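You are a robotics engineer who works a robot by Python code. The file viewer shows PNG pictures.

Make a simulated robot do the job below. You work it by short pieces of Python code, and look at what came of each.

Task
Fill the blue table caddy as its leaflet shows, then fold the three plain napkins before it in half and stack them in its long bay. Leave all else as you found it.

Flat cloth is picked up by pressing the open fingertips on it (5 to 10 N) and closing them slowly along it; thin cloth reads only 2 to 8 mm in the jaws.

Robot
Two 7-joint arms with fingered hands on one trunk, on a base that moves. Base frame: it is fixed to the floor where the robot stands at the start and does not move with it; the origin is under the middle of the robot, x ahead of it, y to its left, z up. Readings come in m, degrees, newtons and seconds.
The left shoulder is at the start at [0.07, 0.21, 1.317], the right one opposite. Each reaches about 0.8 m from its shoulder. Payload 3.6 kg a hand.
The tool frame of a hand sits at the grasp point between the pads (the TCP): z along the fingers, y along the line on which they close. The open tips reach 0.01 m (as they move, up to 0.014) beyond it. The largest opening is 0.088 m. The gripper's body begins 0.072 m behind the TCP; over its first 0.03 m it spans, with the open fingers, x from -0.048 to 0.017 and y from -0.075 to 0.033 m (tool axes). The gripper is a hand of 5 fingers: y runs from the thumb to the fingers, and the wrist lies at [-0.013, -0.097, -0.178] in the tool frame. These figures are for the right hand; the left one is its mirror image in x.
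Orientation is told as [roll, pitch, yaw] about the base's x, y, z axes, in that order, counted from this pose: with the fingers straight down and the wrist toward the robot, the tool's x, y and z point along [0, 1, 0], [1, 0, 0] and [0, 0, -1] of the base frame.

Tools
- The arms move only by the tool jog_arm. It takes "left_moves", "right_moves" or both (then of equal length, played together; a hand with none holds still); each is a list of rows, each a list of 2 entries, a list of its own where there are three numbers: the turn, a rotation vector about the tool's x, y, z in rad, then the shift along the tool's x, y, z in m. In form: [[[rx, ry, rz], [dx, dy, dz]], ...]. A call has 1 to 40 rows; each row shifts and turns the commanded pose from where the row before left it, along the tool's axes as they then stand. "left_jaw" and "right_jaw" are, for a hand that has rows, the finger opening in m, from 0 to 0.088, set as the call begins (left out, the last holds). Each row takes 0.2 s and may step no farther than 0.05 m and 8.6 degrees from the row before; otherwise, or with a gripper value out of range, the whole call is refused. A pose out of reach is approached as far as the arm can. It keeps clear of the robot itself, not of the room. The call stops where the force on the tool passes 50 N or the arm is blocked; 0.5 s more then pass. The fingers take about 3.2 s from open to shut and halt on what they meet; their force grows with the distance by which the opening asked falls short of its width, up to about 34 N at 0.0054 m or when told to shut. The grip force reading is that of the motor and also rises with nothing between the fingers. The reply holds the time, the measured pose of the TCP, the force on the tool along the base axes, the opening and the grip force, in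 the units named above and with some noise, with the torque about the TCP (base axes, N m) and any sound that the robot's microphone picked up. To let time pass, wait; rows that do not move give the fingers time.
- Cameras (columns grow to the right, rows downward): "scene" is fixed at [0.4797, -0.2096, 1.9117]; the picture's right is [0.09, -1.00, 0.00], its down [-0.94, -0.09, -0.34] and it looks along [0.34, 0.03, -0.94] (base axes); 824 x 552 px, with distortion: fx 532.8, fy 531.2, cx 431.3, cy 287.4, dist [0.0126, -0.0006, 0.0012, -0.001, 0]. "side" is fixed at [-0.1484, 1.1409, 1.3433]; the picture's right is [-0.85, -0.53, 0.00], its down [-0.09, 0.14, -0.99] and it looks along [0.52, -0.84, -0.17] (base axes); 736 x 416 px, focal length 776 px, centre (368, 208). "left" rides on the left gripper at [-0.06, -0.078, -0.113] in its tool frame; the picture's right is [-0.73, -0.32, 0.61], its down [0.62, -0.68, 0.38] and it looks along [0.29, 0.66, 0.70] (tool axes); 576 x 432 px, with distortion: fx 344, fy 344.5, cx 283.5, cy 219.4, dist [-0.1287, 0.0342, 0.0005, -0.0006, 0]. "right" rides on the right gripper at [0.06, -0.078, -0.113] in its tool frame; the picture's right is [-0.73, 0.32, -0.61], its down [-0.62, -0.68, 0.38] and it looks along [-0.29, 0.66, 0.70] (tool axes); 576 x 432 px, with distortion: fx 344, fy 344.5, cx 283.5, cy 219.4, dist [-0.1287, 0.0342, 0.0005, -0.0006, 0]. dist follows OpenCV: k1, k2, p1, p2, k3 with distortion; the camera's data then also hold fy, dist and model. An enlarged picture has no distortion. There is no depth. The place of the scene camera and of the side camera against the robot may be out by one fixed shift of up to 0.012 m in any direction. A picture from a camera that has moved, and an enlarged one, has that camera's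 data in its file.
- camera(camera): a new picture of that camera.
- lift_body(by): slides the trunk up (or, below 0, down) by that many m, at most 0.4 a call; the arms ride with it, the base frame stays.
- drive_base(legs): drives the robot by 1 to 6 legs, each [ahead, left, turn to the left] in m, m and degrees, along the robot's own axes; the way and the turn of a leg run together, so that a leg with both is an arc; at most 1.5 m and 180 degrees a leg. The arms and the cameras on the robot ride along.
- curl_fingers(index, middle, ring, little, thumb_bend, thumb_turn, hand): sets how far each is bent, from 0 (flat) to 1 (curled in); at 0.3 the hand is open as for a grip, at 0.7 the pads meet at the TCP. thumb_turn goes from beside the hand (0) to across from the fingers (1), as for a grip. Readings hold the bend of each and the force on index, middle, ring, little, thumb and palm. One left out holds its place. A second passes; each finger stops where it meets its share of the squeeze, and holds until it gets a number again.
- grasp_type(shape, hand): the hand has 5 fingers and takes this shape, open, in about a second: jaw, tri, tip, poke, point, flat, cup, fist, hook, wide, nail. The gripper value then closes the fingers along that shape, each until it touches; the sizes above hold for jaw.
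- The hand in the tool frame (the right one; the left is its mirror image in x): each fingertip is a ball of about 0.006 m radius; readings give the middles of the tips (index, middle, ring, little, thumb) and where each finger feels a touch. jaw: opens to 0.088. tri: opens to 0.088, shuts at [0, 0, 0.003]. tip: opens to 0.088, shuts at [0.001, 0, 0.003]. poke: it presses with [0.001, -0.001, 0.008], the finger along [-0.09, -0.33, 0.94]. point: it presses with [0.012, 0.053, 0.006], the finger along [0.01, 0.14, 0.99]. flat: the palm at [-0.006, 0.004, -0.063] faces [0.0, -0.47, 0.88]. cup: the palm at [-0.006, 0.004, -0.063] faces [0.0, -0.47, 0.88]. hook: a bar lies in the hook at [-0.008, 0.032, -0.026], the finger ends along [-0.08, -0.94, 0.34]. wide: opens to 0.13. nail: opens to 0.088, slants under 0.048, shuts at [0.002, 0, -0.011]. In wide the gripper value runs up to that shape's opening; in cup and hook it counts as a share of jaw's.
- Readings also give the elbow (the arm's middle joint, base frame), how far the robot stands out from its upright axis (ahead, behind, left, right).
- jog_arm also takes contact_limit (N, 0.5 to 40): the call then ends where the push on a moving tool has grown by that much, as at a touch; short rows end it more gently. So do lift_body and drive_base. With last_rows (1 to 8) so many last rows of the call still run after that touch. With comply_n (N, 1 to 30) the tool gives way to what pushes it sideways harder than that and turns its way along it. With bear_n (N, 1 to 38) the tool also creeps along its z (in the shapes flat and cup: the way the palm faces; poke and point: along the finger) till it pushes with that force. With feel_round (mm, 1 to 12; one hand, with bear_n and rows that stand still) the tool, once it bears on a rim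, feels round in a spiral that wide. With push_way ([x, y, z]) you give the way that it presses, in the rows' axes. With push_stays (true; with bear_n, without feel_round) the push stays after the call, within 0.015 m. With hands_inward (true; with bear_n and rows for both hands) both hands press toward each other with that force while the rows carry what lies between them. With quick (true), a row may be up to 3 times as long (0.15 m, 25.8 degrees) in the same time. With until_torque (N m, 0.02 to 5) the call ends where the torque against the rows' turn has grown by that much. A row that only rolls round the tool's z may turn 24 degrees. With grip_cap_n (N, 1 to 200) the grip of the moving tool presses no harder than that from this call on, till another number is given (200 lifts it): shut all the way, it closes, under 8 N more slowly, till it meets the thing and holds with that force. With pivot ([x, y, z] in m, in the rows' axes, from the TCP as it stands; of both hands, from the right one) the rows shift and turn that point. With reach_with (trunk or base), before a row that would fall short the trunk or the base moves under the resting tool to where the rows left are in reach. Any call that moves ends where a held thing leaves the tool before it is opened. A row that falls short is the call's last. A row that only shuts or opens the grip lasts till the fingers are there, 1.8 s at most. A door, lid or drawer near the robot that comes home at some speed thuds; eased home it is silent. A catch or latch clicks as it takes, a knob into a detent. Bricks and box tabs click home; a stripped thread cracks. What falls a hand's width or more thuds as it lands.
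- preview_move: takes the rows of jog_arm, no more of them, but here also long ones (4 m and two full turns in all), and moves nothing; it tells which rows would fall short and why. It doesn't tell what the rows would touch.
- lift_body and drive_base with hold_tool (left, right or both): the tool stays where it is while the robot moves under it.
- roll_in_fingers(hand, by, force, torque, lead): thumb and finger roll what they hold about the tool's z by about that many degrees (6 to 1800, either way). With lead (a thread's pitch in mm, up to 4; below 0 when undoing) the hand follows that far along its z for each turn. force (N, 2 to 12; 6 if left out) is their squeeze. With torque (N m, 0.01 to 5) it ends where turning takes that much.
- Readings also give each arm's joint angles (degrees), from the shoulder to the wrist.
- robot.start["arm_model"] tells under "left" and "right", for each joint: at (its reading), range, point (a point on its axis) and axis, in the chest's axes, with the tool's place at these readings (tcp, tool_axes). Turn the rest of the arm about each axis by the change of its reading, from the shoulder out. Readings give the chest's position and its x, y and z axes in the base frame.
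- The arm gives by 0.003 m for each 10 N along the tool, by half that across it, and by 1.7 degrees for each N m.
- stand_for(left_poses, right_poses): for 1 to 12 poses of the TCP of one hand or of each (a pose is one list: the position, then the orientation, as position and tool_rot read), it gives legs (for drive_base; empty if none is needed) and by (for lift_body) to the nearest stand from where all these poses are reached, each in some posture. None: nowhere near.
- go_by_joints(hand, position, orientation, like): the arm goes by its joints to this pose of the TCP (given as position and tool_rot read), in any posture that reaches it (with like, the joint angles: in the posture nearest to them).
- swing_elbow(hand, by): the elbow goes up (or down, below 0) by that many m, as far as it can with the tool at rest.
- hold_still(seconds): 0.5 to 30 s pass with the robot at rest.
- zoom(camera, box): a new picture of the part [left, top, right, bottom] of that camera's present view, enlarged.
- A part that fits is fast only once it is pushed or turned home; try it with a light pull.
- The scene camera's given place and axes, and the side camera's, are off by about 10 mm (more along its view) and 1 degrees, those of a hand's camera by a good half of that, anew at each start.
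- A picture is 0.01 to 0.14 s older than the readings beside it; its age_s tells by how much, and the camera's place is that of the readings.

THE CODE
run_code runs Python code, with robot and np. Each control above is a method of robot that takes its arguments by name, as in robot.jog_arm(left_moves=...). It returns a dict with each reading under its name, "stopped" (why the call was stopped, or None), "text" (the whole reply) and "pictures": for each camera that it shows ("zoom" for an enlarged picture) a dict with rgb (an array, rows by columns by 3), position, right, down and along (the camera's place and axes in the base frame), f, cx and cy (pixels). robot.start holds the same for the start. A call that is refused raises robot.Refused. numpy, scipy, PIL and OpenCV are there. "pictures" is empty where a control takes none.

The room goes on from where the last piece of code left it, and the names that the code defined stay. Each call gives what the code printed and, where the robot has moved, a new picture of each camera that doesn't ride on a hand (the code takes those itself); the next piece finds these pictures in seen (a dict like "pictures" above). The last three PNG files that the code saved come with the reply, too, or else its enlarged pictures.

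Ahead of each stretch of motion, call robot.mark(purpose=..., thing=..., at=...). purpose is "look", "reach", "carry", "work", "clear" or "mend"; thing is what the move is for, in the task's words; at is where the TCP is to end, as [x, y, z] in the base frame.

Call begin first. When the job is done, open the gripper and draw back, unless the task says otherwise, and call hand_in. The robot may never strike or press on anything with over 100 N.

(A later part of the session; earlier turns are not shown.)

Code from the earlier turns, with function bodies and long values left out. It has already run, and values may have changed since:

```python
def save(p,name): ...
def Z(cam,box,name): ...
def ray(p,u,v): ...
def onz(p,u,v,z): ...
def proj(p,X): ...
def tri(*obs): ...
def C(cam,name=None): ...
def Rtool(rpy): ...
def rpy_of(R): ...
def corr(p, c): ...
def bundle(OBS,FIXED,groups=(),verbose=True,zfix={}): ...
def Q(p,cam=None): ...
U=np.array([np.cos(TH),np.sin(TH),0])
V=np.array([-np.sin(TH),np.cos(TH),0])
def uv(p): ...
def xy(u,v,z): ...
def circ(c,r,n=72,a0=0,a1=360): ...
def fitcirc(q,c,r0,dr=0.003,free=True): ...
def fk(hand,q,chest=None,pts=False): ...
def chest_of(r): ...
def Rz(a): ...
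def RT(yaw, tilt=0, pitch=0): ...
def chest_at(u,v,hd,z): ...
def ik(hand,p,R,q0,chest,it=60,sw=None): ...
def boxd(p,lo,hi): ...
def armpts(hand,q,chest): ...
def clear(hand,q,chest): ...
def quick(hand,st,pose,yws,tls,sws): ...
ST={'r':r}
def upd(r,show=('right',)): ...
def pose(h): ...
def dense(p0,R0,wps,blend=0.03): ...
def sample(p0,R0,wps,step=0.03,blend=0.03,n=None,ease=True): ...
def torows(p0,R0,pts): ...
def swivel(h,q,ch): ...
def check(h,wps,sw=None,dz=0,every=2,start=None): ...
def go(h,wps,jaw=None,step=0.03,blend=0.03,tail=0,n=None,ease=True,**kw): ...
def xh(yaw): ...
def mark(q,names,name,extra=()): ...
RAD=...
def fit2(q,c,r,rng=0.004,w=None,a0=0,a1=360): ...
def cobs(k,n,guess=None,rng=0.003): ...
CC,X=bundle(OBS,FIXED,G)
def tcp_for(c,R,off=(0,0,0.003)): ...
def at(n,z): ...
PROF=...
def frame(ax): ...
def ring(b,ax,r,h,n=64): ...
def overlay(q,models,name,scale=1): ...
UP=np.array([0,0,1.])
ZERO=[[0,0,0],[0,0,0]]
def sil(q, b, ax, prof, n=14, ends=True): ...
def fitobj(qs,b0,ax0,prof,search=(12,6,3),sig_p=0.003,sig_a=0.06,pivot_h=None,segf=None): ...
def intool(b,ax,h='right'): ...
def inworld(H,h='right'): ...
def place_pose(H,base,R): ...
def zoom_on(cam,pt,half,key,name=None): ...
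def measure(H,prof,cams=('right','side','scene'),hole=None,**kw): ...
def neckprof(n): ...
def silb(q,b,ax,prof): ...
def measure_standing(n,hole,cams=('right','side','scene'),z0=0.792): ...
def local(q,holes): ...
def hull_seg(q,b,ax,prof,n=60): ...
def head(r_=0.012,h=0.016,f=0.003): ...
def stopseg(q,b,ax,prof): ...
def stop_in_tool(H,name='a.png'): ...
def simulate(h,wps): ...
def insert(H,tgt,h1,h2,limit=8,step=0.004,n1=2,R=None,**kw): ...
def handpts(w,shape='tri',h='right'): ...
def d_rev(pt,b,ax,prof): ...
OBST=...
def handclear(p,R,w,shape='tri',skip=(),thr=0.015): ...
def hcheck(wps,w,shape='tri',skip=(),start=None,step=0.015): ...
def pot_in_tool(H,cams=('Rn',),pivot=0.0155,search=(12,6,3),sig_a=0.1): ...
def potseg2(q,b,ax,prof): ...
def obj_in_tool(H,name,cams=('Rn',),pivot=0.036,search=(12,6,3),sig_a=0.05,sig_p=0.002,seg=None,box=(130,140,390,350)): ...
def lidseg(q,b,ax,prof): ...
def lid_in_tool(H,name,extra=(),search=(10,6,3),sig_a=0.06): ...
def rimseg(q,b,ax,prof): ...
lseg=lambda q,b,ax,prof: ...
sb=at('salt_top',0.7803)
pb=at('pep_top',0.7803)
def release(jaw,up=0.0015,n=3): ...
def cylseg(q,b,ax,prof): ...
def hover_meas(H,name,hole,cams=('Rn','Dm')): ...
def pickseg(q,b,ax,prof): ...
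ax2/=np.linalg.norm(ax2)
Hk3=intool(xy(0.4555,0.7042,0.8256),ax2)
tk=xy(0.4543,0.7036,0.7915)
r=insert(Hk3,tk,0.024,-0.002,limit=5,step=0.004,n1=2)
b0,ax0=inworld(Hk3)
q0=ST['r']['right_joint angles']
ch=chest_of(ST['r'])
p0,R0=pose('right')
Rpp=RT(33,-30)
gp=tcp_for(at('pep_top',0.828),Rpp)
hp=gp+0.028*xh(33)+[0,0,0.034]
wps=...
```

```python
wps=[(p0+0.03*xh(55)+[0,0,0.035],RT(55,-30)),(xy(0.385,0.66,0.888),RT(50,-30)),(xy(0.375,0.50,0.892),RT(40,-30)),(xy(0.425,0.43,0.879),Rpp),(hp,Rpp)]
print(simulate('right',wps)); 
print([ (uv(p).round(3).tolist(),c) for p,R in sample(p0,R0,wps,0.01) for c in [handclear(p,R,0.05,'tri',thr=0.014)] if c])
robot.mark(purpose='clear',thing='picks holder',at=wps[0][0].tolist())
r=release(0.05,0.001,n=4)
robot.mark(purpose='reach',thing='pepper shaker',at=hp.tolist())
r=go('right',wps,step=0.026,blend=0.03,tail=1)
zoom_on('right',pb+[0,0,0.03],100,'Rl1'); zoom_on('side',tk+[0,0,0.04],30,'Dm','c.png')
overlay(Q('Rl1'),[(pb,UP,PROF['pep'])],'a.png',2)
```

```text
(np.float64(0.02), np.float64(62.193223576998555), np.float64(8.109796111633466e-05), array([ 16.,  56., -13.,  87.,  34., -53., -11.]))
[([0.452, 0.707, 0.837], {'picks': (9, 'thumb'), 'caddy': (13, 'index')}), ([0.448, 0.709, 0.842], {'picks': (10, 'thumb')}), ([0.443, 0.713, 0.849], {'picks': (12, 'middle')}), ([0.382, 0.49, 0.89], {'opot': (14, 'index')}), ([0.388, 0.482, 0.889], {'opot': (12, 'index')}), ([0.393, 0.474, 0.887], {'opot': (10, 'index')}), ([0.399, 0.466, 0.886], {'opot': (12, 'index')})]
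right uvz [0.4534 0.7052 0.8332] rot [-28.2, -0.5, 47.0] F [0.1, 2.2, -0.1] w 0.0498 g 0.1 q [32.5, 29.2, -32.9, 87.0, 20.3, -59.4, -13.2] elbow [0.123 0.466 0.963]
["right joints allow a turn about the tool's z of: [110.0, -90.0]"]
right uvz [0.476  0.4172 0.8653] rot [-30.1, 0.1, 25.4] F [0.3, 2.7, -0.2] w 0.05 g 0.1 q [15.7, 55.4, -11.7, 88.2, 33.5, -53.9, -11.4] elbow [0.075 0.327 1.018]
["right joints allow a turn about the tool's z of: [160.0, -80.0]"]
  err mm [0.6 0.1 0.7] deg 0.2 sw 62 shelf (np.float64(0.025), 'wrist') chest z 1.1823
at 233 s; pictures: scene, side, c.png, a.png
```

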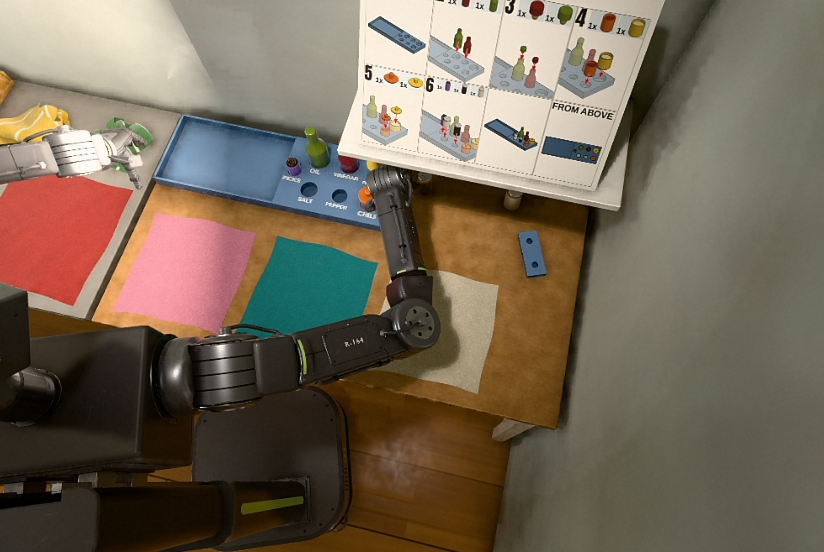

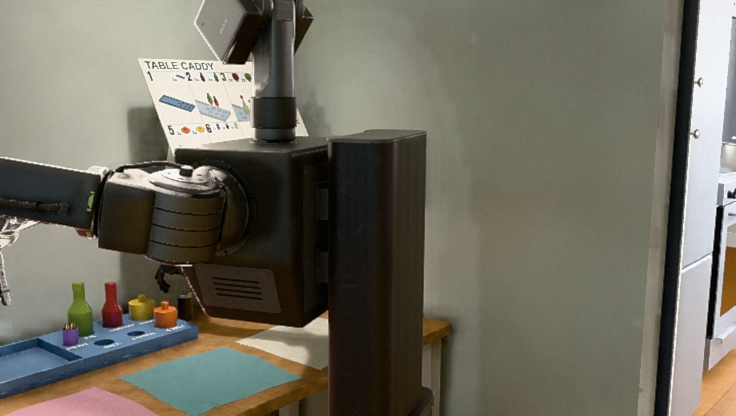

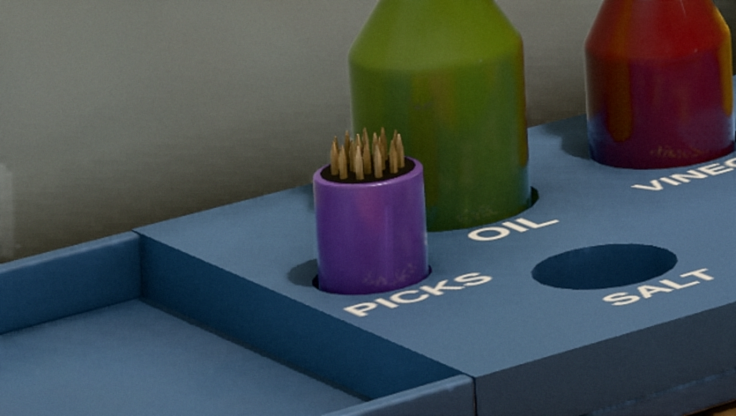

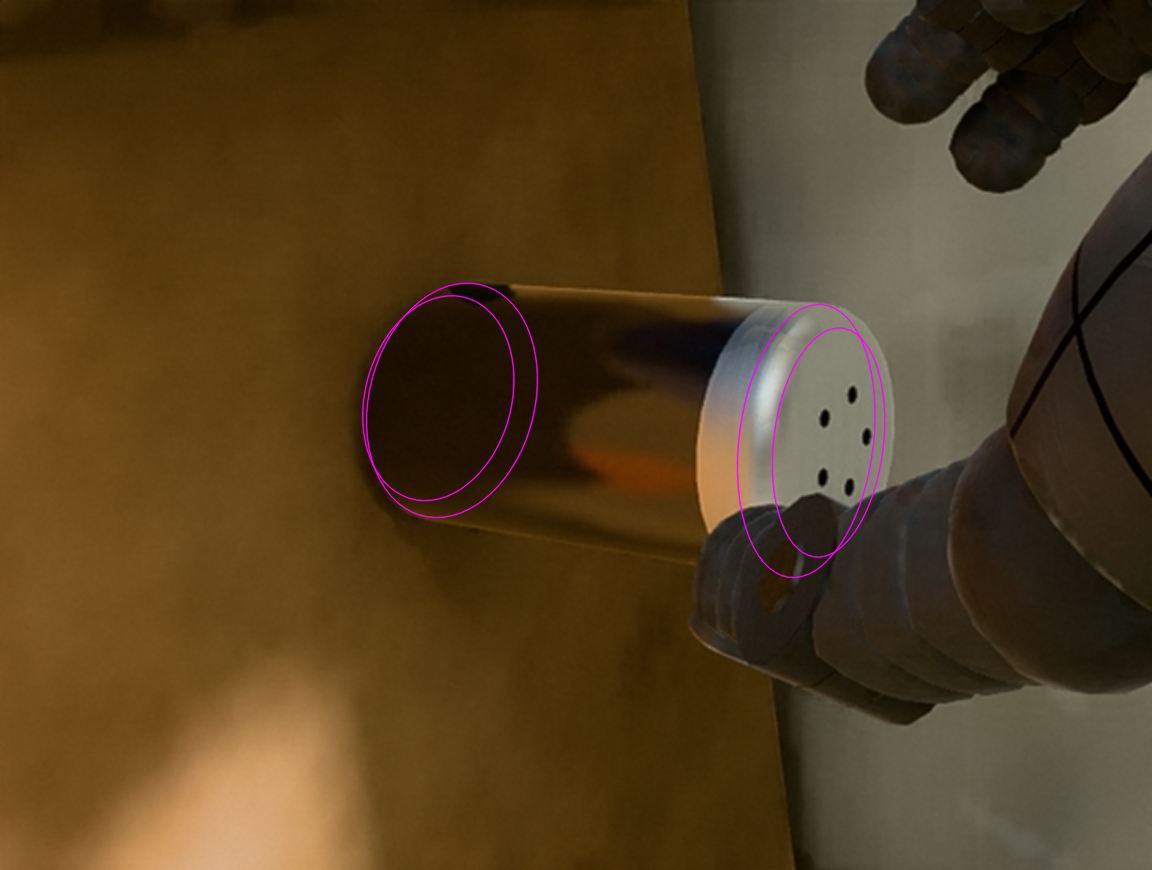

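```python
PROF['pep']=[(0.0148,0),(0.0168,0.003),(0.0168,0.0645),(0.014,0.0675)]; PROF['salt']=[(0.0168,0),(0.0188,0.003),(0.0188,0.0645),(0.016,0.0675)]
gp=tcp_for(at('pep_top',0.828),Rpp,off=(0,-0.001,0.003))
robot.mark(purpose='reach',thing='pepper shaker',at=gp.tolist())
r=go('right',[(gp,Rpp)],step=0.012,tail=1)
r=upd(robot.jog_arm(right_moves=[ZERO],right_jaw=0.0,grip_cap_n=10))
print(r['right_fingertips'],r['right_finger forces'])
Hp=intool(pb,UP)
zoom_on('right',pb+[0,0,0.03],105,'Rn'); overlay(Q('Rn'),[(*inworld(Hp),PROF['pep'])],'a.png',2)
p0,R0=pose('right')
Rq=RT(48,-30); ph,Rh=place_pose(Hp,at('h_pep',0.812+0.014),Rq)
wps=[(p0+[0,0,0.022]-0.008*U,R0),(xy(0.415,0.405,0.868),RT(33,-30)),(xy(0.345,0.475,0.881),RT(40,-30)),(xy(0.355,0.56,0.882),RT(46,-30)),(ph+[0,0,0.003]-0.015*U,Rh),(ph,Rh)]
def heldclear(H,wps,r_,h_,skip,step=0.01,blend=0.03):
    p0,R0=pose('right'); res={}
    for p,R in sample(p0,R0,wps,step,blend):
        b,ax=p+R@H[0],R@H[1]
        for x in np.vstack([ring(b,ax,r_,h,16) for h in np.linspace(0,h_,5)]):
            t=uv(x)
            for k,d in [(k,d_rev(x,*o)) for k,o in OBST.items() if k not in skip and np.linalg.norm(x-o[0])<0.15]+[('caddy',boxd(t,[0.357,0.46,0.7],[0.545,1.02,0.812]))]:
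                res[k]=min(res.get(k,9),round(float(d),3))
    return res
print(simulate('right',wps),heldclear(Hp,wps,0.017,0.068,('pep',)))
print([ (uv(p).round(3).tolist(),c) for p,R in sample(p0,R0,wps,0.01) for c in [handclear(p,R,0.03,'tri',skip=('pep',),thr=0.014)] if c])
```

```text
right uvz [0.492  0.3943 0.8312] rot [-30.0, 0.0, 25.4] F [0.5, 2.5, -0.2] w 0.05 g 0.1 q [18.0, 53.3, -13.7, 77.8, 35.7, -46.5, -17.5] elbow [0.082 0.338 1.012]
["right joints allow a turn about the tool's z of: [140.0, -80.0]"]
  err mm [0.6 0.1 0.6] deg 0.1 sw 61 shelf (np.float64(0.058), 'wrist') chest z 1.1823
right uvz [0.4916 0.3939 0.8308] rot [-30.0, 0.0, 25.4] F [0.0, 2.2, -0.4] w 0.027 g 9.9 q [17.9, 53.3, -13.6, 77.8, 35.7, -46.5, -17.4] elbow [0.081 0.337 1.011]
["right joints allow a turn about the tool's z of: [140.0, -80.0]"]
[[0.0069, 0.0189, 0.0024], [-0.0072, 0.0187, 0.003], [-0.02, -0.0065, -0.0513], [-0.0298, -0.007, -0.0566], [-0.0003, -0.0224, 0.0023]] [5.2, 4.2, 0.0, 0.1, 9.5, 0.1]
(np.float64(0.032), np.float64(56.270579022283435), np.float64(8.474234824633858e-05), array([ 18.,  48., -22., 108.,  26., -65.,  -6.])) {'opot': 0.022, 'ypot': 0.068, 'caddy': 0.013, 'red': 0.047, 'green': 0.074, 'picks': 0.099}
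[]
at 236 s; pictures: scene, side, a.png
```

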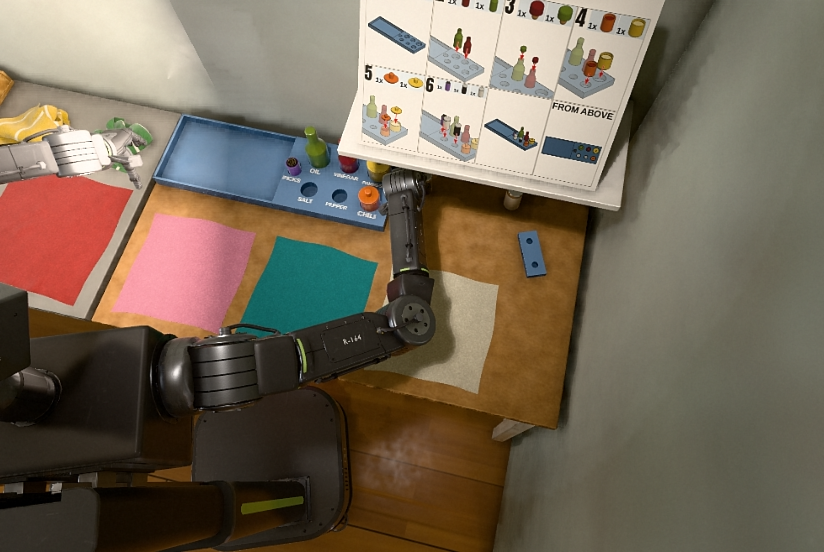

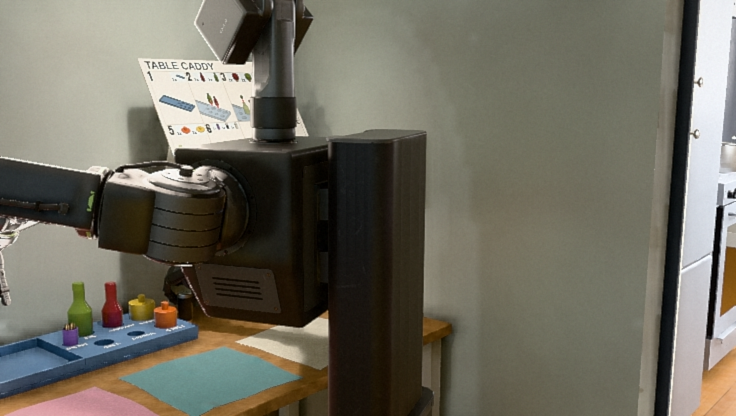

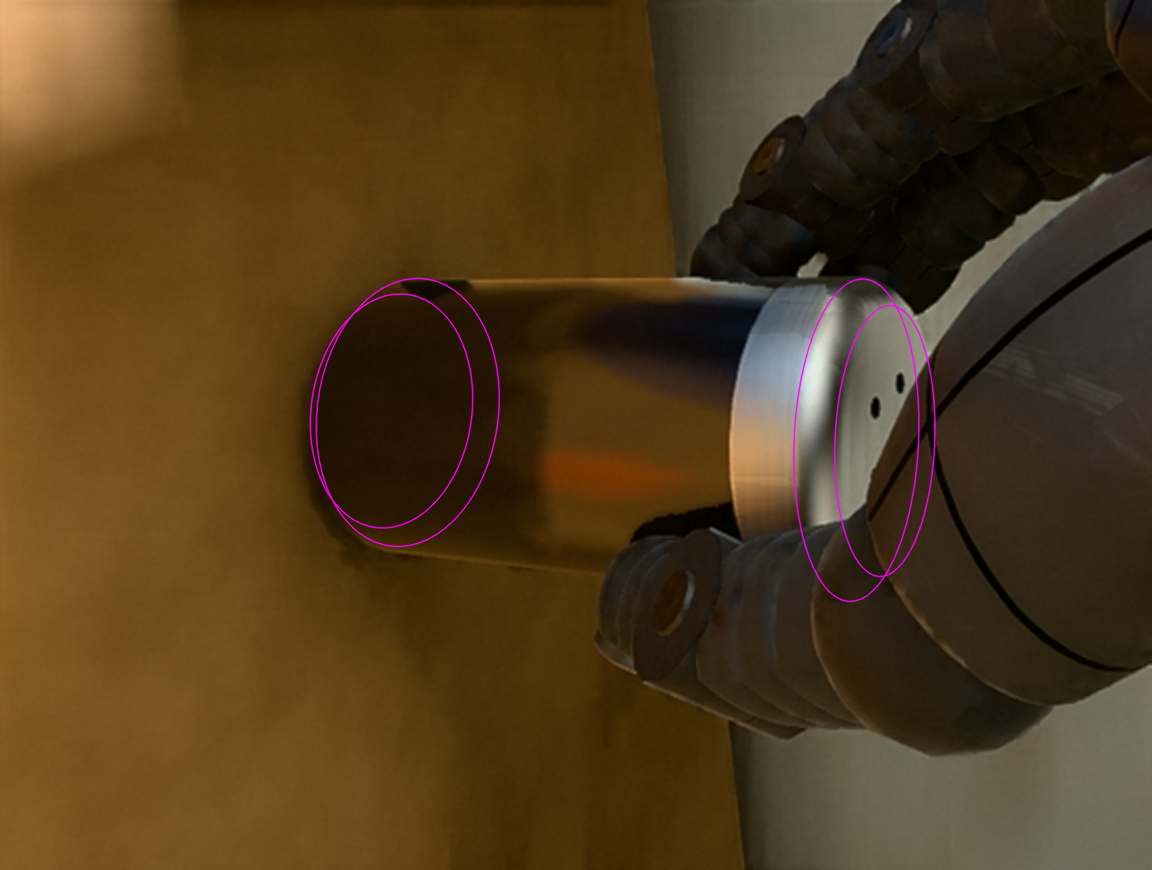

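```python
robot.mark(purpose='carry',thing='pepper shaker',at=ph.tolist())
r=go('right',wps,step=0.022,blend=0.035,tail=1)
print(r['right_fingertips'],r['right_finger forces'])
def shseg(q,b,ax,prof):
    cam=np.array(q['position']); e1,e2,e3=frame(ax); d=cam-b; dp=d-(d@e3)*e3; a=dp/np.linalg.norm(dp); c=np.cross(e3,a)
    an=np.linspace(-1.2,1.2,30) if q['rgb'].shape[1]>700 else np.linspace(-0.7,0.7,30)
    return cylseg(q,b,ax,prof)+[b+HCAP*e3+prof[1][0]*(np.cos(an)[:,None]*a+np.sin(an)[:,None]*c)]
# height of the cap's lower edge from the picture taken on the table
q=Q('Rl1'); d=np.array(q['position'])-pb; d[2]=0; d/=np.linalg.norm(d)
print([(h,(proj(q,pb+0.0168*d+[0,0,h])[0]*2).round(1).tolist()) for h in (0.055,0.056,0.057,0.058)])
HCAP=0.0565
def hover_meas(H,name,hole,segf):
    b0,ax0=inworld(H); zoom_on('right',b0+0.02*ax0,120,'Rn'); zoom_on('side',b0+0.025*ax0,28,'Dm')
    qs=[Q('Rn'),Q('Dm')]
    b,ax=fitobj(qs,b0,ax0,PROF[name],search=(10,5,3),sig_p=0.0008,sig_a=0.03,pivot_h=0.047,segf=segf)
    for q,nm,s in zip(qs,'ab',(2,1)): overlay(q,[(b,ax,PROF[name]+[(PROF[name][1][0],HCAP)]),(X[hole],UP,[(RAD[hole],0)])],nm+'.png',s)
    for q in qs: local(q,[hole])
    print('prior',uv(b0))
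    return intool(b,ax)
Hp2=hover_meas(Hp,'pep','h_pep',shseg)
```

```text
right uvz [0.4114 0.5821 0.8769] rot [-29.9, 0.3, 40.2] F [0.2, 2.0, -0.5] w 0.0267 g 9.8 q [18.1, 47.6, -21.2, 108.8, 25.4, -65.9, -6.7] elbow [0.081 0.361 0.987]
["right joints allow a turn about the tool's z of: [100.0, -140.0]"]
  err mm [0.2 0.5 0.4] deg 0.3 sw 55 shelf (np.float64(0.044), 'wrist') chest z 1.1823
[[0.0069, 0.0189, 0.0024], [-0.0072, 0.0187, 0.003], [-0.0213, -0.0043, -0.055], [-0.0316, -0.0048, -0.0588], [-0.0003, -0.0224, 0.0023]] [5.2, 4.2, 0.0, 0.0, 9.1, 0.1]
[(0.055, [679.5, 422.5]), (0.056, [686.3, 423.3]), (0.057, [693.2, 424.1]), (0.058, [700.1, 424.9])]
fit: base uvz [0.4114 0.5808 0.8259] tilt(u,v) deg [ 1.21 -0.13] shift mm [ 0.7  0.1 -0.5] med res 0.62
h_pep [-0.4 -0.8  0. ] r 0.0182 1.88
h_pep [-0.2 -0.1  0. ] r 0.0182 2.12
prior [0.4115 0.5804 0.8264]
at 240 s; pictures: scene, side, a.png, b.png
```

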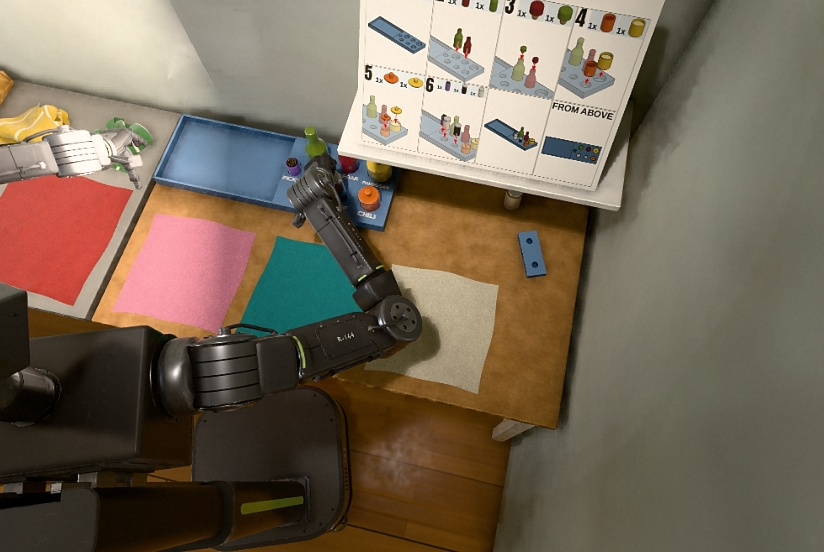

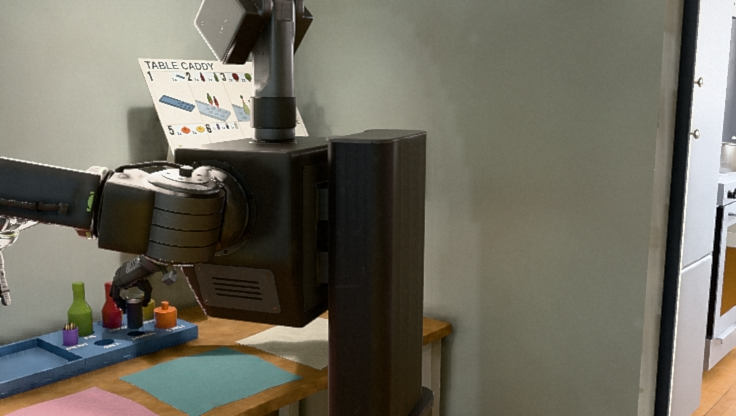

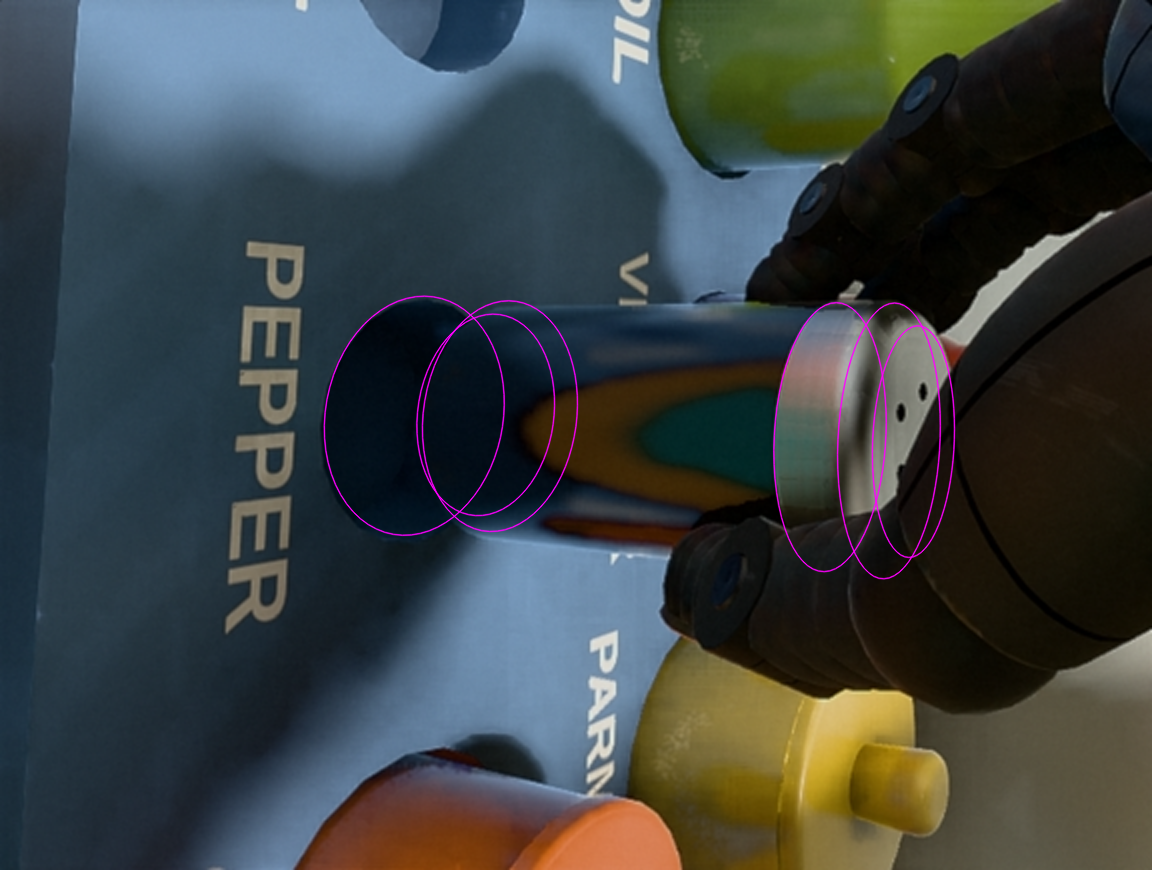

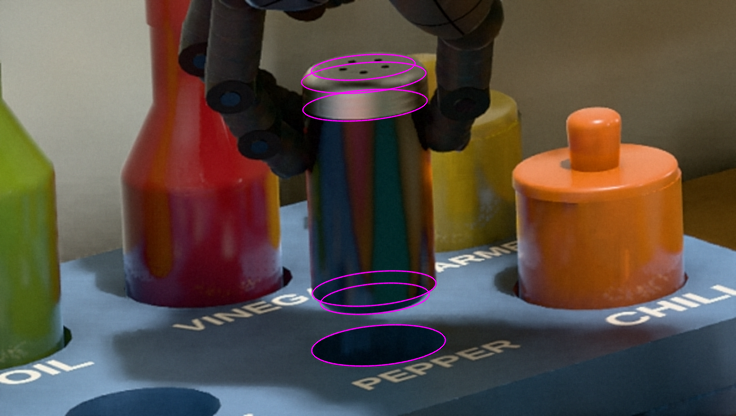

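```python
Hp2=intool(xy(0.4112,0.5803,0.826),(UP+np.radians(0.6)*U)/np.linalg.norm(UP+np.radians(0.6)*U)); tp=xy(0.4113,0.5799,0.7915)
robot.mark(purpose='carry',thing='pepper shaker',at=place_pose(Hp2,tp,pose('right')[1])[0].tolist())
r=insert(Hp2,tp,0.024,-0.002,limit=5,step=0.004,n1=2)
print(r['right_fingertips'],r['right_finger forces'])
b0,ax0=inworld(Hp2)
zoom_on('right',b0+[0,0,0.035],105,'Rn','a.png'); zoom_on('side',b0+[0,0,0.04],26,'Dm','b.png')
OBST['pep']=(tp,UP,[(0.017,0),(0.017,0.068)])
q0=ST['r']['right_joint angles']; ch=chest_of(ST['r'])
for yaw in (0,10,20,30):
    for tilt in (-20,-30,-38):
        R=RT(yaw,tilt); g=tcp_for(at('salt_top',0.828),R); q,e=ik('right',g,R,[5,62,0,60,40,-40,-14],ch)
        print(yaw,tilt,'e%.4f'%e,q.round(),'sw%.0f'%swivel('right',q,ch),clear('right',q,ch)['shelf'],handclear(g,R,0.054,'tri',skip=('salt',),thr=0.025))
print()
for yaw in (30,45,60,75):
    for tilt in (-25,-35):
        R=RT(yaw,tilt); g=tcp_for(at('h_salt',0.8395),R); q,e=ik('right',g,R,q0,ch)
        print(yaw,tilt,'e%.4f'%e,q.round(),'sw%.0f'%swivel('right',q,ch),handclear(g,R,0.05,'tri',skip=('salt',),thr=0.025))
```

```text
right uvz [0.4116 0.5821 0.8423] rot [-30.4, -0.5, 40.2] F [0.9, 2.5, 4.2] w 0.027 g 9.4 q [15.0, 45.8, -22.1, 105.4, 21.4, -60.0, -6.1] elbow [0.07  0.365 0.975]
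["right joints allow a turn about the tool's z of: [110.0, -150.0]"]
held base - target mm [ 0.9  0.7 -0.1]
[[0.0069, 0.0189, 0.0024], [-0.0074, 0.0183, 0.0032], [-0.0213, -0.0043, -0.055], [-0.0316, -0.0048, -0.0588], [-0.0009, -0.0206, 0.0024]] [5.8, 5.1, 0.0, 0.0, 9.7, 0.0]
0 -20 e0.0001 [ 52.  51. -11.  15.  42. -37. -36.] sw40 (np.float64(0.039), 'fore') {'wall': (13, 'middle')}
0 -30 e0.0000 [ 39.  52. -11.  33.  27. -39. -16.] sw50 (np.float64(0.058), 'fore') {'wall': (13, 'middle')}
0 -38 e0.0000 [ 35.  51. -12.  38.  14. -40.  -7.] sw52 (np.float64(0.07), 'fore') {'wall': (13, 'middle')}
10 -20 e0.0029 [ 54.  52. -12.  11.  57. -38. -57.] sw-35 (np.float64(0.039), 'fore') {'wall': (14, 'middle')}
10 -30 e0.0000 [ 36.  54. -11.  34.  43. -36. -34.] sw53 (np.float64(0.059), 'fore') {'wall': (15, 'middle')}
10 -38 e0.0000 [ 30.  54. -11.  42.  28. -35. -21.] sw57 (np.float64(0.072), 'fore') {'wall': (15, 'middle')}
20 -20 e0.0199 [ 57.  52. -16.   6.  72. -42. -77.] sw-137 (np.float64(0.037), 'fore') {'wall': (16, 'middle')}
20 -30 e0.0000 [ 36.  56. -11.  31.  60. -35. -56.] sw54 (np.float64(0.059), 'fore') {'wall': (17, 'middle')}
20 -38 e0.0000 [ 27.  57. -12.  42.  48. -30. -41.] sw62 (np.float64(0.073), 'wrist') {'wall': (18, 'middle')}
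30 -20 e0.0348 [ 46.  55. -10.  19.  75. -50. -81.] sw46 (np.float64(0.044), 'fore') {'wall': (18, 'middle')}
30 -30 e0.0001 [ 43.  55. -10.  21.  75. -39. -84.] sw48 (np.float64(0.057), 'fore') {'wall': (20, 'middle')}
30 -38 e0.0000 [ 28.  58. -12.  38.  71. -29. -69.] sw63 (np.float64(0.073), 'wrist') {'wall': (21, 'middle')}

30 -25 e0.0000 [ 25.  28. -26.  99.   5. -78.   9.] sw38 {'picks': (2, 'index'), 'caddy': (19, 'index')}
30 -35 e0.0000 [ 25.  26. -30.  98.  -6. -79.   8.] sw38 {'picks': (2, 'index'), 'caddy': (17, 'index')}
45 -25 e0.0000 [ 24.  34. -27. 100.  18. -68.  -3.] sw45 {'picks': (6, 'middle'), 'caddy': (19, 'index')}
45 -35 e0.0000 [ 22.  33. -30. 102.   5. -69.  -2.] sw44 {'picks': (6, 'middle'), 'caddy': (17, 'index')}
60 -25 e0.0000 [ 25.  41. -29. 100.  33. -59. -17.] sw52 {'picks': (8, 'middle'), 'caddy': (19, 'index')}
60 -35 e0.0000 [ 22.  40. -31. 103.  19. -58. -14.] sw52 {'picks': (9, 'middle'), 'caddy': (17, 'index')}
75 -25 e0.0001 [ 28.  47. -34.  96.  52. -52. -36.] sw60 {'picks': (13, 'middle'), 'caddy': (19, 'index'), 'pep': (23, 'thumb')}
75 -35 e0.0000 [ 24.  47. -34. 101.  38. -47. -31.] sw61 {'picks': (14, 'middle'), 'caddy': (17, 'index'), 'pep': (23, 'thumb')}
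at 243 s; pictures: scene, side, a.png, b.png
```

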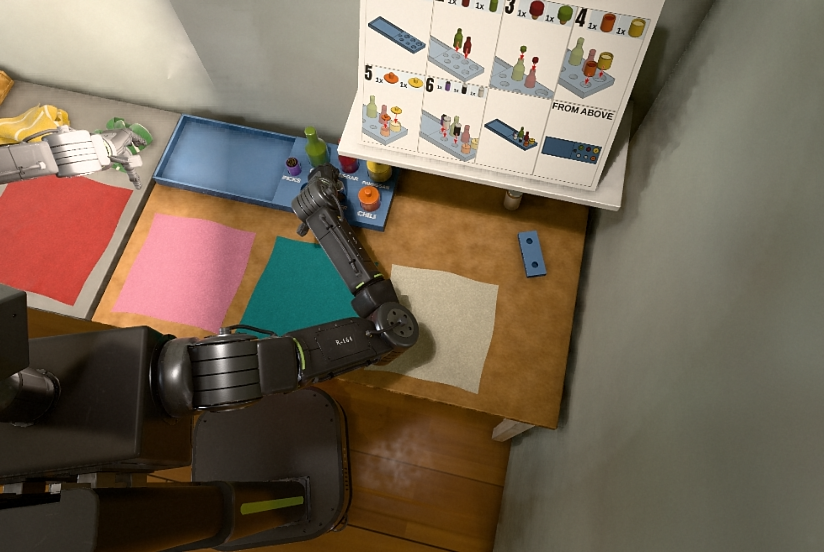

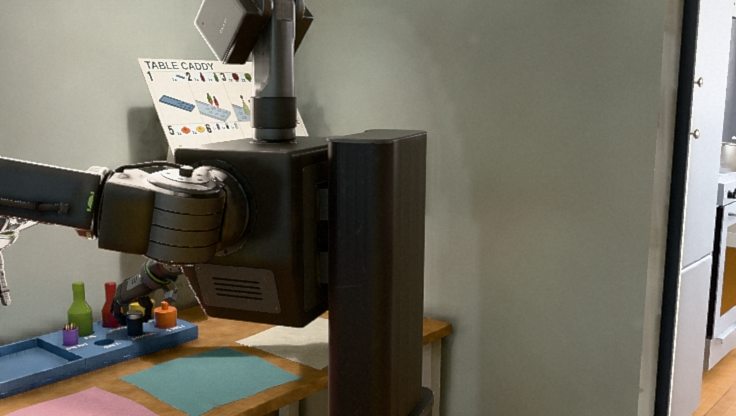

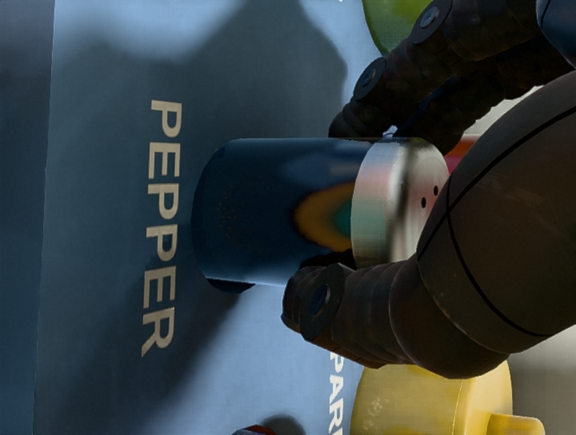

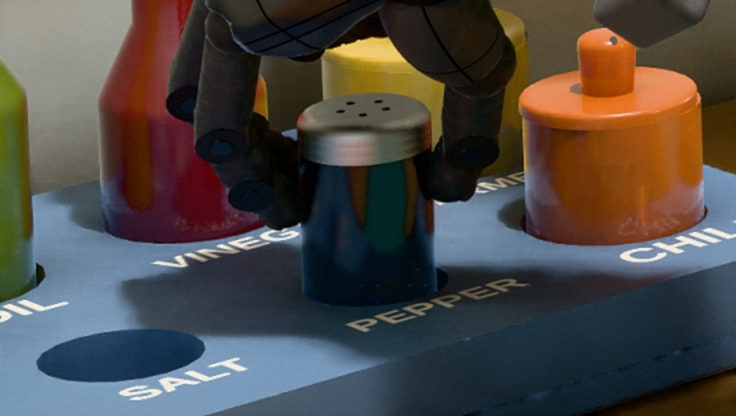

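```python
p0,R0=pose('right')
Rs=RT(12,-36); gs=tcp_for(at('salt_top',0.828),Rs,off=(0,-0.001,0.003)); hs=gs+0.034*xh(12)+[0,0,0.030]
wps=[(p0+0.028*xh(48)+[0,0,0.036],RT(48,-30)),(xy(0.365,0.565,0.892),RT(44,-31)),(xy(0.37,0.46,0.892),RT(32,-33)),(xy(0.44,0.31,0.875),RT(16,-36)),(hs,Rs)]
check('right',wps+[(gs,Rs)],every=3)
print([ (uv(p).round(3).tolist(),c) for p,R in sample(p0,R0,wps+[(gs,Rs)],0.01) for c in [handclear(p,R,0.052,'tri',thr=0.014)] if c])
```

```text
0 [0.408 0.586 0.849] e0.000 [ 16.  46. -22. 106.  22. -61.  -6.] sw55 {'shelf': (0.069, 'wrist'), 'wall': (0.183, 'flange')}
3 [0.369 0.569 0.89 ] e0.000 [ 10.  51. -17. 119.  21. -71.   1.] sw58 {'shelf': (0.066, 'wrist'), 'wall': (0.222, 'flange')}
6 [0.369 0.484 0.892] e0.000 [ -2.  59.  -6. 120.  22. -68.   7.] sw66 {'shelf': (0.059, 'wrist'), 'wall': (0.223, 'flange')}
9 [0.396 0.404 0.886] e0.000 [ -7.  62.   1. 110.  23. -63.   8.] sw70 {'shelf': (0.041, 'wrist'), 'wall': (0.195, 'flange')}
12 [0.432 0.326 0.877] e0.000 [ -2.  62.   0.  95.  23. -58.   6.] sw70 {'shelf': (0.027, 'wrist'), 'wall': (0.154, 'flange')}
15 [0.474 0.252 0.866] e0.000 [ 12.  61.  -6.  73.  28. -49.  -5.] sw67 {'shelf': (0.034, 'wrist'), 'wall': (0.11, 'flange')}
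18 [0.5   0.19  0.836] e0.000 [ 29.  56. -12.  44.  35. -36. -24.] sw59 {'shelf': (0.064, 'wrist'), 'wall': (0.082, 'flange')}
19 [0.502 0.184 0.83 ] e0.000 [ 31.  55. -13.  40.  36. -34. -27.] sw58 {'shelf': (0.068, 'fore'), 'wall': (0.081, 'flange')}
every row is in reach
right fingertips at the last pose, as now bent (base frame): [[1.135, -0.337, 0.823], [1.136, -0.349, 0.831], [1.111, -0.328, 0.886], [1.111, -0.333, 0.895], [1.096, -0.346, 0.828]]
[([0.41, 0.583, 0.845], {'pep': (7, 'thumb')}), ([0.407, 0.586, 0.85], {'pep': (8, 'thumb')}), ([0.403, 0.59, 0.858], {'pep': (10, 'thumb')}), ([0.398, 0.594, 0.866], {'pep': (13, 'thumb')}), ([0.497, 0.205, 0.85], {'salt': (13, 'middle')}), ([0.498, 0.198, 0.844], {'salt': (9, 'middle')}), ([0.5, 0.191, 0.837], {'salt': (7, 'thumb')}), ([0.501, 0.186, 0.832], {'salt': (6, 'thumb')}), ([0.502, 0.184, 0.83], {'salt': (6, 'thumb')})]
at 243 s; pictures: scene, side
```

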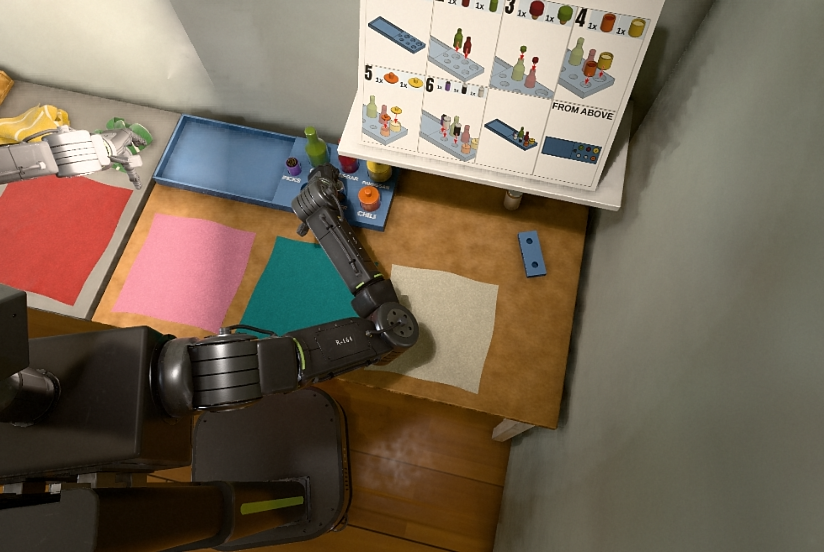

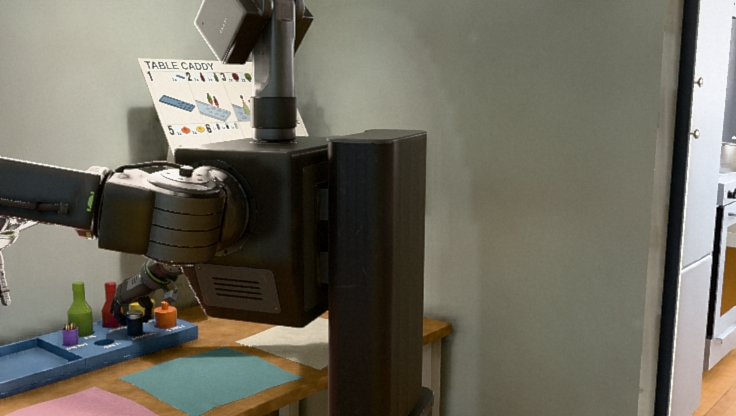

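```python
robot.mark(purpose='clear',thing='pepper shaker',at=wps[0][0].tolist())
r=release(0.053,0.001,n=4)
robot.mark(purpose='reach',thing='salt shaker',at=hs.tolist())
r=go('right',wps,step=0.026,blend=0.03,tail=1)
zoom_on('right',sb+[0,0,0.03],100,'Rl1'); zoom_on('side',tp+[0,0,0.04],36,'Dm','c.png')
overlay(Q('Rl1'),[(sb,UP,PROF['salt'])],'a.png',2)
b,ax=fitobj([Q('Rl1')],sb,UP,PROF['salt'],search=(8,4,3),sig_p=0.0007,sig_a=0.005,segf=shseg)
```

```text
right uvz [0.4117 0.5815 0.8413] rot [-30.3, -0.4, 40.2] F [0.0, 3.0, -0.3] w 0.0527 g 0.1 q [15.0, 45.8, -22.1, 105.3, 21.5, -59.9, -6.1] elbow [0.07  0.365 0.975]
["right joints allow a turn about the tool's z of: [110.0, -140.0]"]
right uvz [0.4945 0.2167 0.861 ] rot [-36.1, -0.2, 4.5] F [0.1, 2.4, -0.3] w 0.0532 g 0.0 q [20.4, 58.8, -7.9, 60.2, 30.2, -43.8, -13.6] elbow [0.086 0.32  1.04 ]
["right joints allow a turn about the tool's z of: [90.0, -40.0]"]
  err mm [ 0.1 -0.   0.6] deg 0.3 sw 62 shelf (np.float64(0.038), 'wrist') chest z 1.1823
fit: base uvz [0.4996 0.1825 0.782 ] tilt(u,v) deg [ 0.9  -1.12] shift mm [-0.5 -0.1  1.7] med res 0.05
at 249 s; pictures: scene, side, c.png, a.png
```

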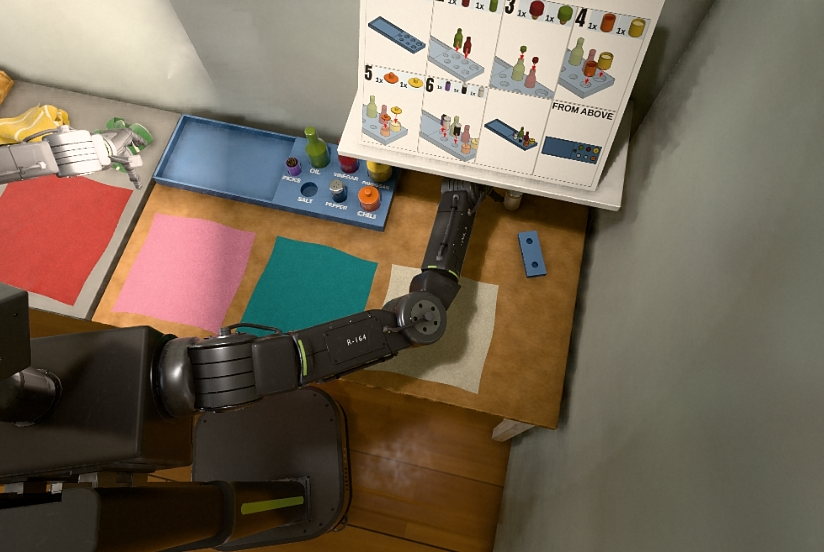

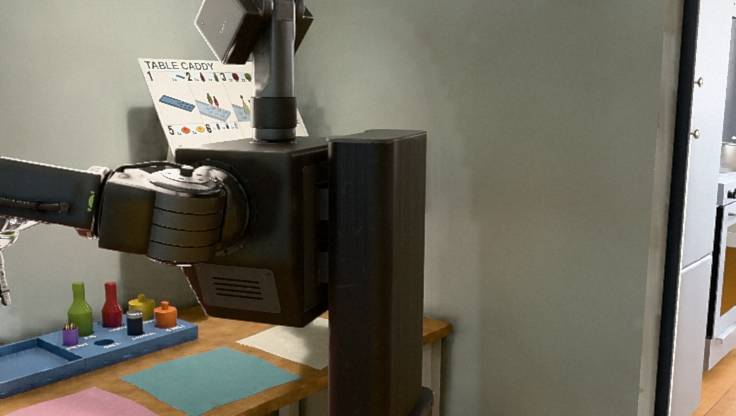

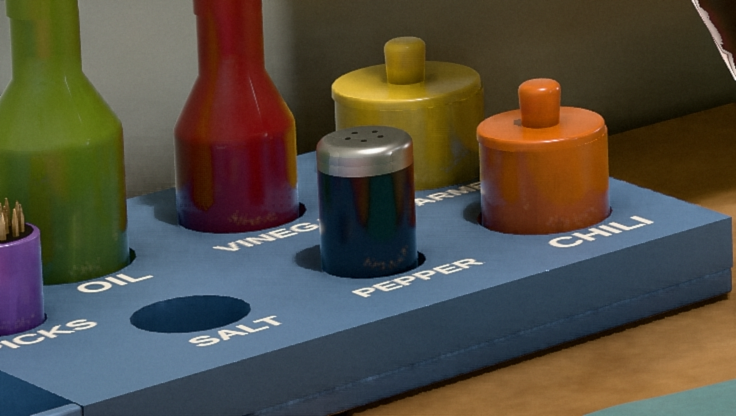

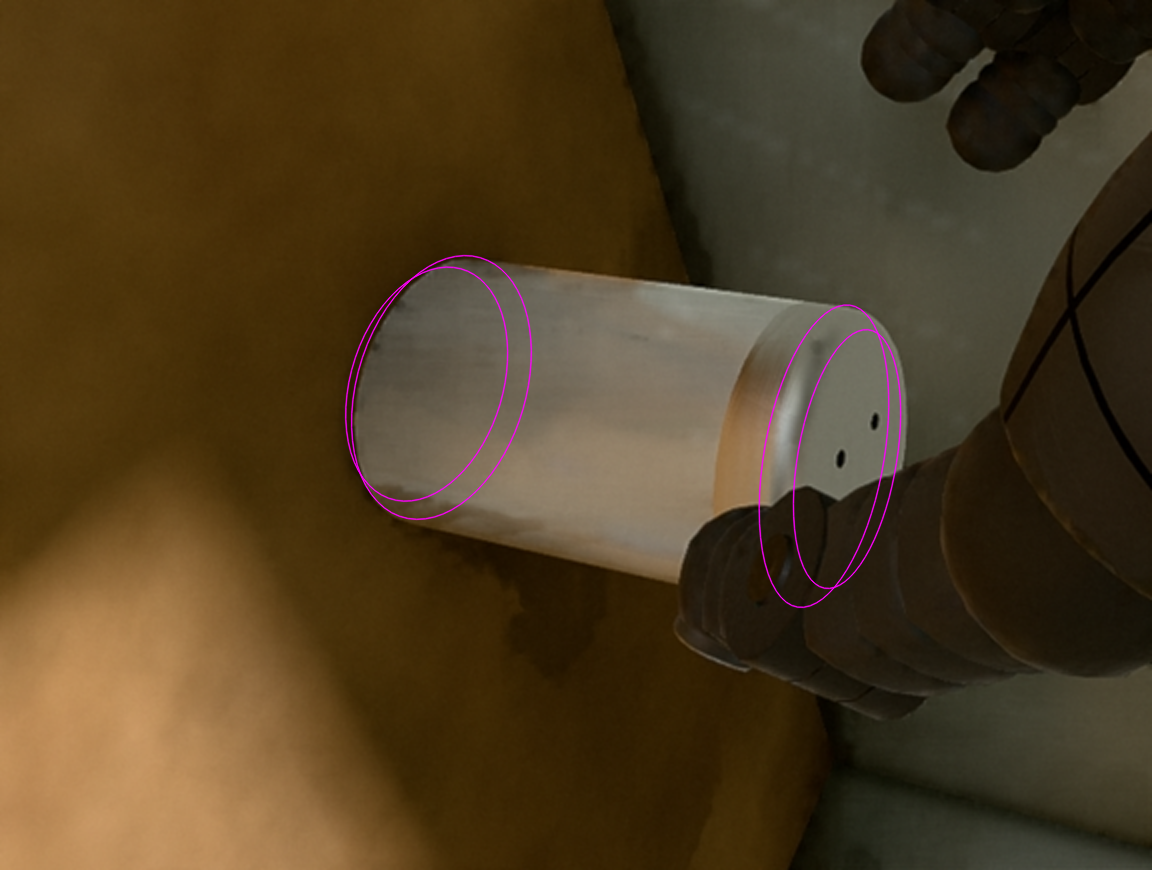

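```python
robot.mark(purpose='reach',thing='salt shaker',at=gs.tolist())
r=go('right',[(gs,Rs)],step=0.012,tail=1)
r=upd(robot.jog_arm(right_moves=[ZERO],right_jaw=0.0,grip_cap_n=10))
print(r['right_fingertips'],r['right_finger forces'])
Hs=intool(sb,UP)
zoom_on('right',sb+[0,0,0.03],105,'Rn'); overlay(Q('Rn'),[(*inworld(Hs),PROF['salt'])],'a.png',2)
p0,R0=pose('right')
Rq=RT(74,-36); ph,Rh=place_pose(Hs,at('h_salt',0.812+0.014),Rq)
wps=[(p0+[0,0,0.022]-0.008*U+0.006*V,R0),(xy(0.41,0.34,0.868),RT(22,-36)),(xy(0.342,0.47,0.881),RT(38,-36)),(xy(0.345,0.60,0.882),RT(60,-36)),(ph+[0,0,0.003]-0.03*U+0.002*V,Rh),(ph,Rh)]
print(simulate('right',wps),heldclear(Hs,wps,0.019,0.068,('salt',)))
print([ (uv(p).round(3).tolist(),c) for p,R in sample(p0,R0,wps,0.01) for c in [handclear(p,R,0.034,'tri',skip=('salt',),thr=0.014)] if c])
check('right',wps,every=4)
```

```text
right uvz [0.5012 0.1839 0.8303] rot [-36.0, -0.1, 4.1] F [0.5, 3.0, -0.2] w 0.0532 g 0.1 q [29.0, 55.4, -11.0, 42.9, 34.8, -34.7, -25.4] elbow [0.109 0.34  1.04 ]
["right joints allow a turn about the tool's z of: [70.0, -20.0]"]
  err mm [-0.3  0.4 -0.1] deg 0.2 sw 58 shelf (np.float64(0.068), 'wrist') chest z 1.1823
right uvz [0.5015 0.1839 0.8308] rot [-36.0, 0.0, 4.1] F [0.1, 2.5, -0.2] w 0.0302 g 9.6 q [29.2, 55.3, -11.1, 42.8, 34.9, -34.7, -25.6] elbow [0.11 0.34 1.04]
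["right joints allow a turn about the tool's z of: [70.0, -20.0]"]
[[0.0076, 0.0204, 0.0036], [-0.0069, 0.0209, 0.0034], [-0.0216, -0.0062, -0.051], [-0.0298, -0.0066, -0.0559], [0.0, -0.0238, 0.0027]] [4.9, 4.8, 0.1, 0.0, 9.8, 0.0]
(np.float64(0.039), np.float64(59.297583980631735), np.float64(7.024852192151548e-05), array([ 25.,  48., -32., 106.,  37., -52., -28.])) {'caddy': 0.014, 'opot': 0.026, 'ypot': 0.108, 'pep': 0.029, 'red': 0.073, 'picks': 0.031, 'green': 0.043}
[]
0 [0.499 0.186 0.839] e0.000 [ 28.  56. -11.  45.  34. -36. -24.] sw59 {'shelf': (0.061, 'wrist'), 'wall': (0.084, 'flange')}
4 [0.45  0.268 0.861] e0.000 [  0.  63.  -1.  82.  28. -48.  -1.] sw72 {'shelf': (0.039, 'wrist'), 'wall': (0.137, 'flange')}
8 [0.395 0.369 0.871] e0.000 [-14.  63.   5. 107.  21. -57.   8.] sw75 {'shelf': (0.056, 'wrist'), 'wall': (0.197, 'flange')}
12 [0.344 0.47  0.881] e0.000 [-15.  62.   0. 124.  17. -62.   9.] sw73 {'shelf': (0.095, 'wrist'), 'wall': (0.223, 'elbow')}
16 [0.345 0.584 0.882] e0.000 [  5.  56. -19. 125.  21. -61.  -4.] sw64 {'shelf': (0.097, 'wrist'), 'wall': (0.253, 'flange')}
20 [0.401 0.657 0.877] e0.000 [ 24.  49. -32. 108.  36. -53. -27.] sw60 {'shelf': (0.068, 'wrist'), 'wall': (0.189, 'flange')}
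21 [0.41  0.657 0.876] e0.000 [ 25.  48. -32. 106.  37. -52. -28.] sw59 {'shelf': (0.064, 'wrist'), 'wall': (0.18, 'flange')}
every row is in reach
right fingertips at the last pose, as now bent (base frame): [[1.093, 0.159, 0.869], [1.103, 0.155, 0.878], [1.074, 0.139, 0.93], [1.077, 0.136, 0.939], [1.08, 0.116, 0.874]]
at 253 s; pictures: scene, side, a.png
```

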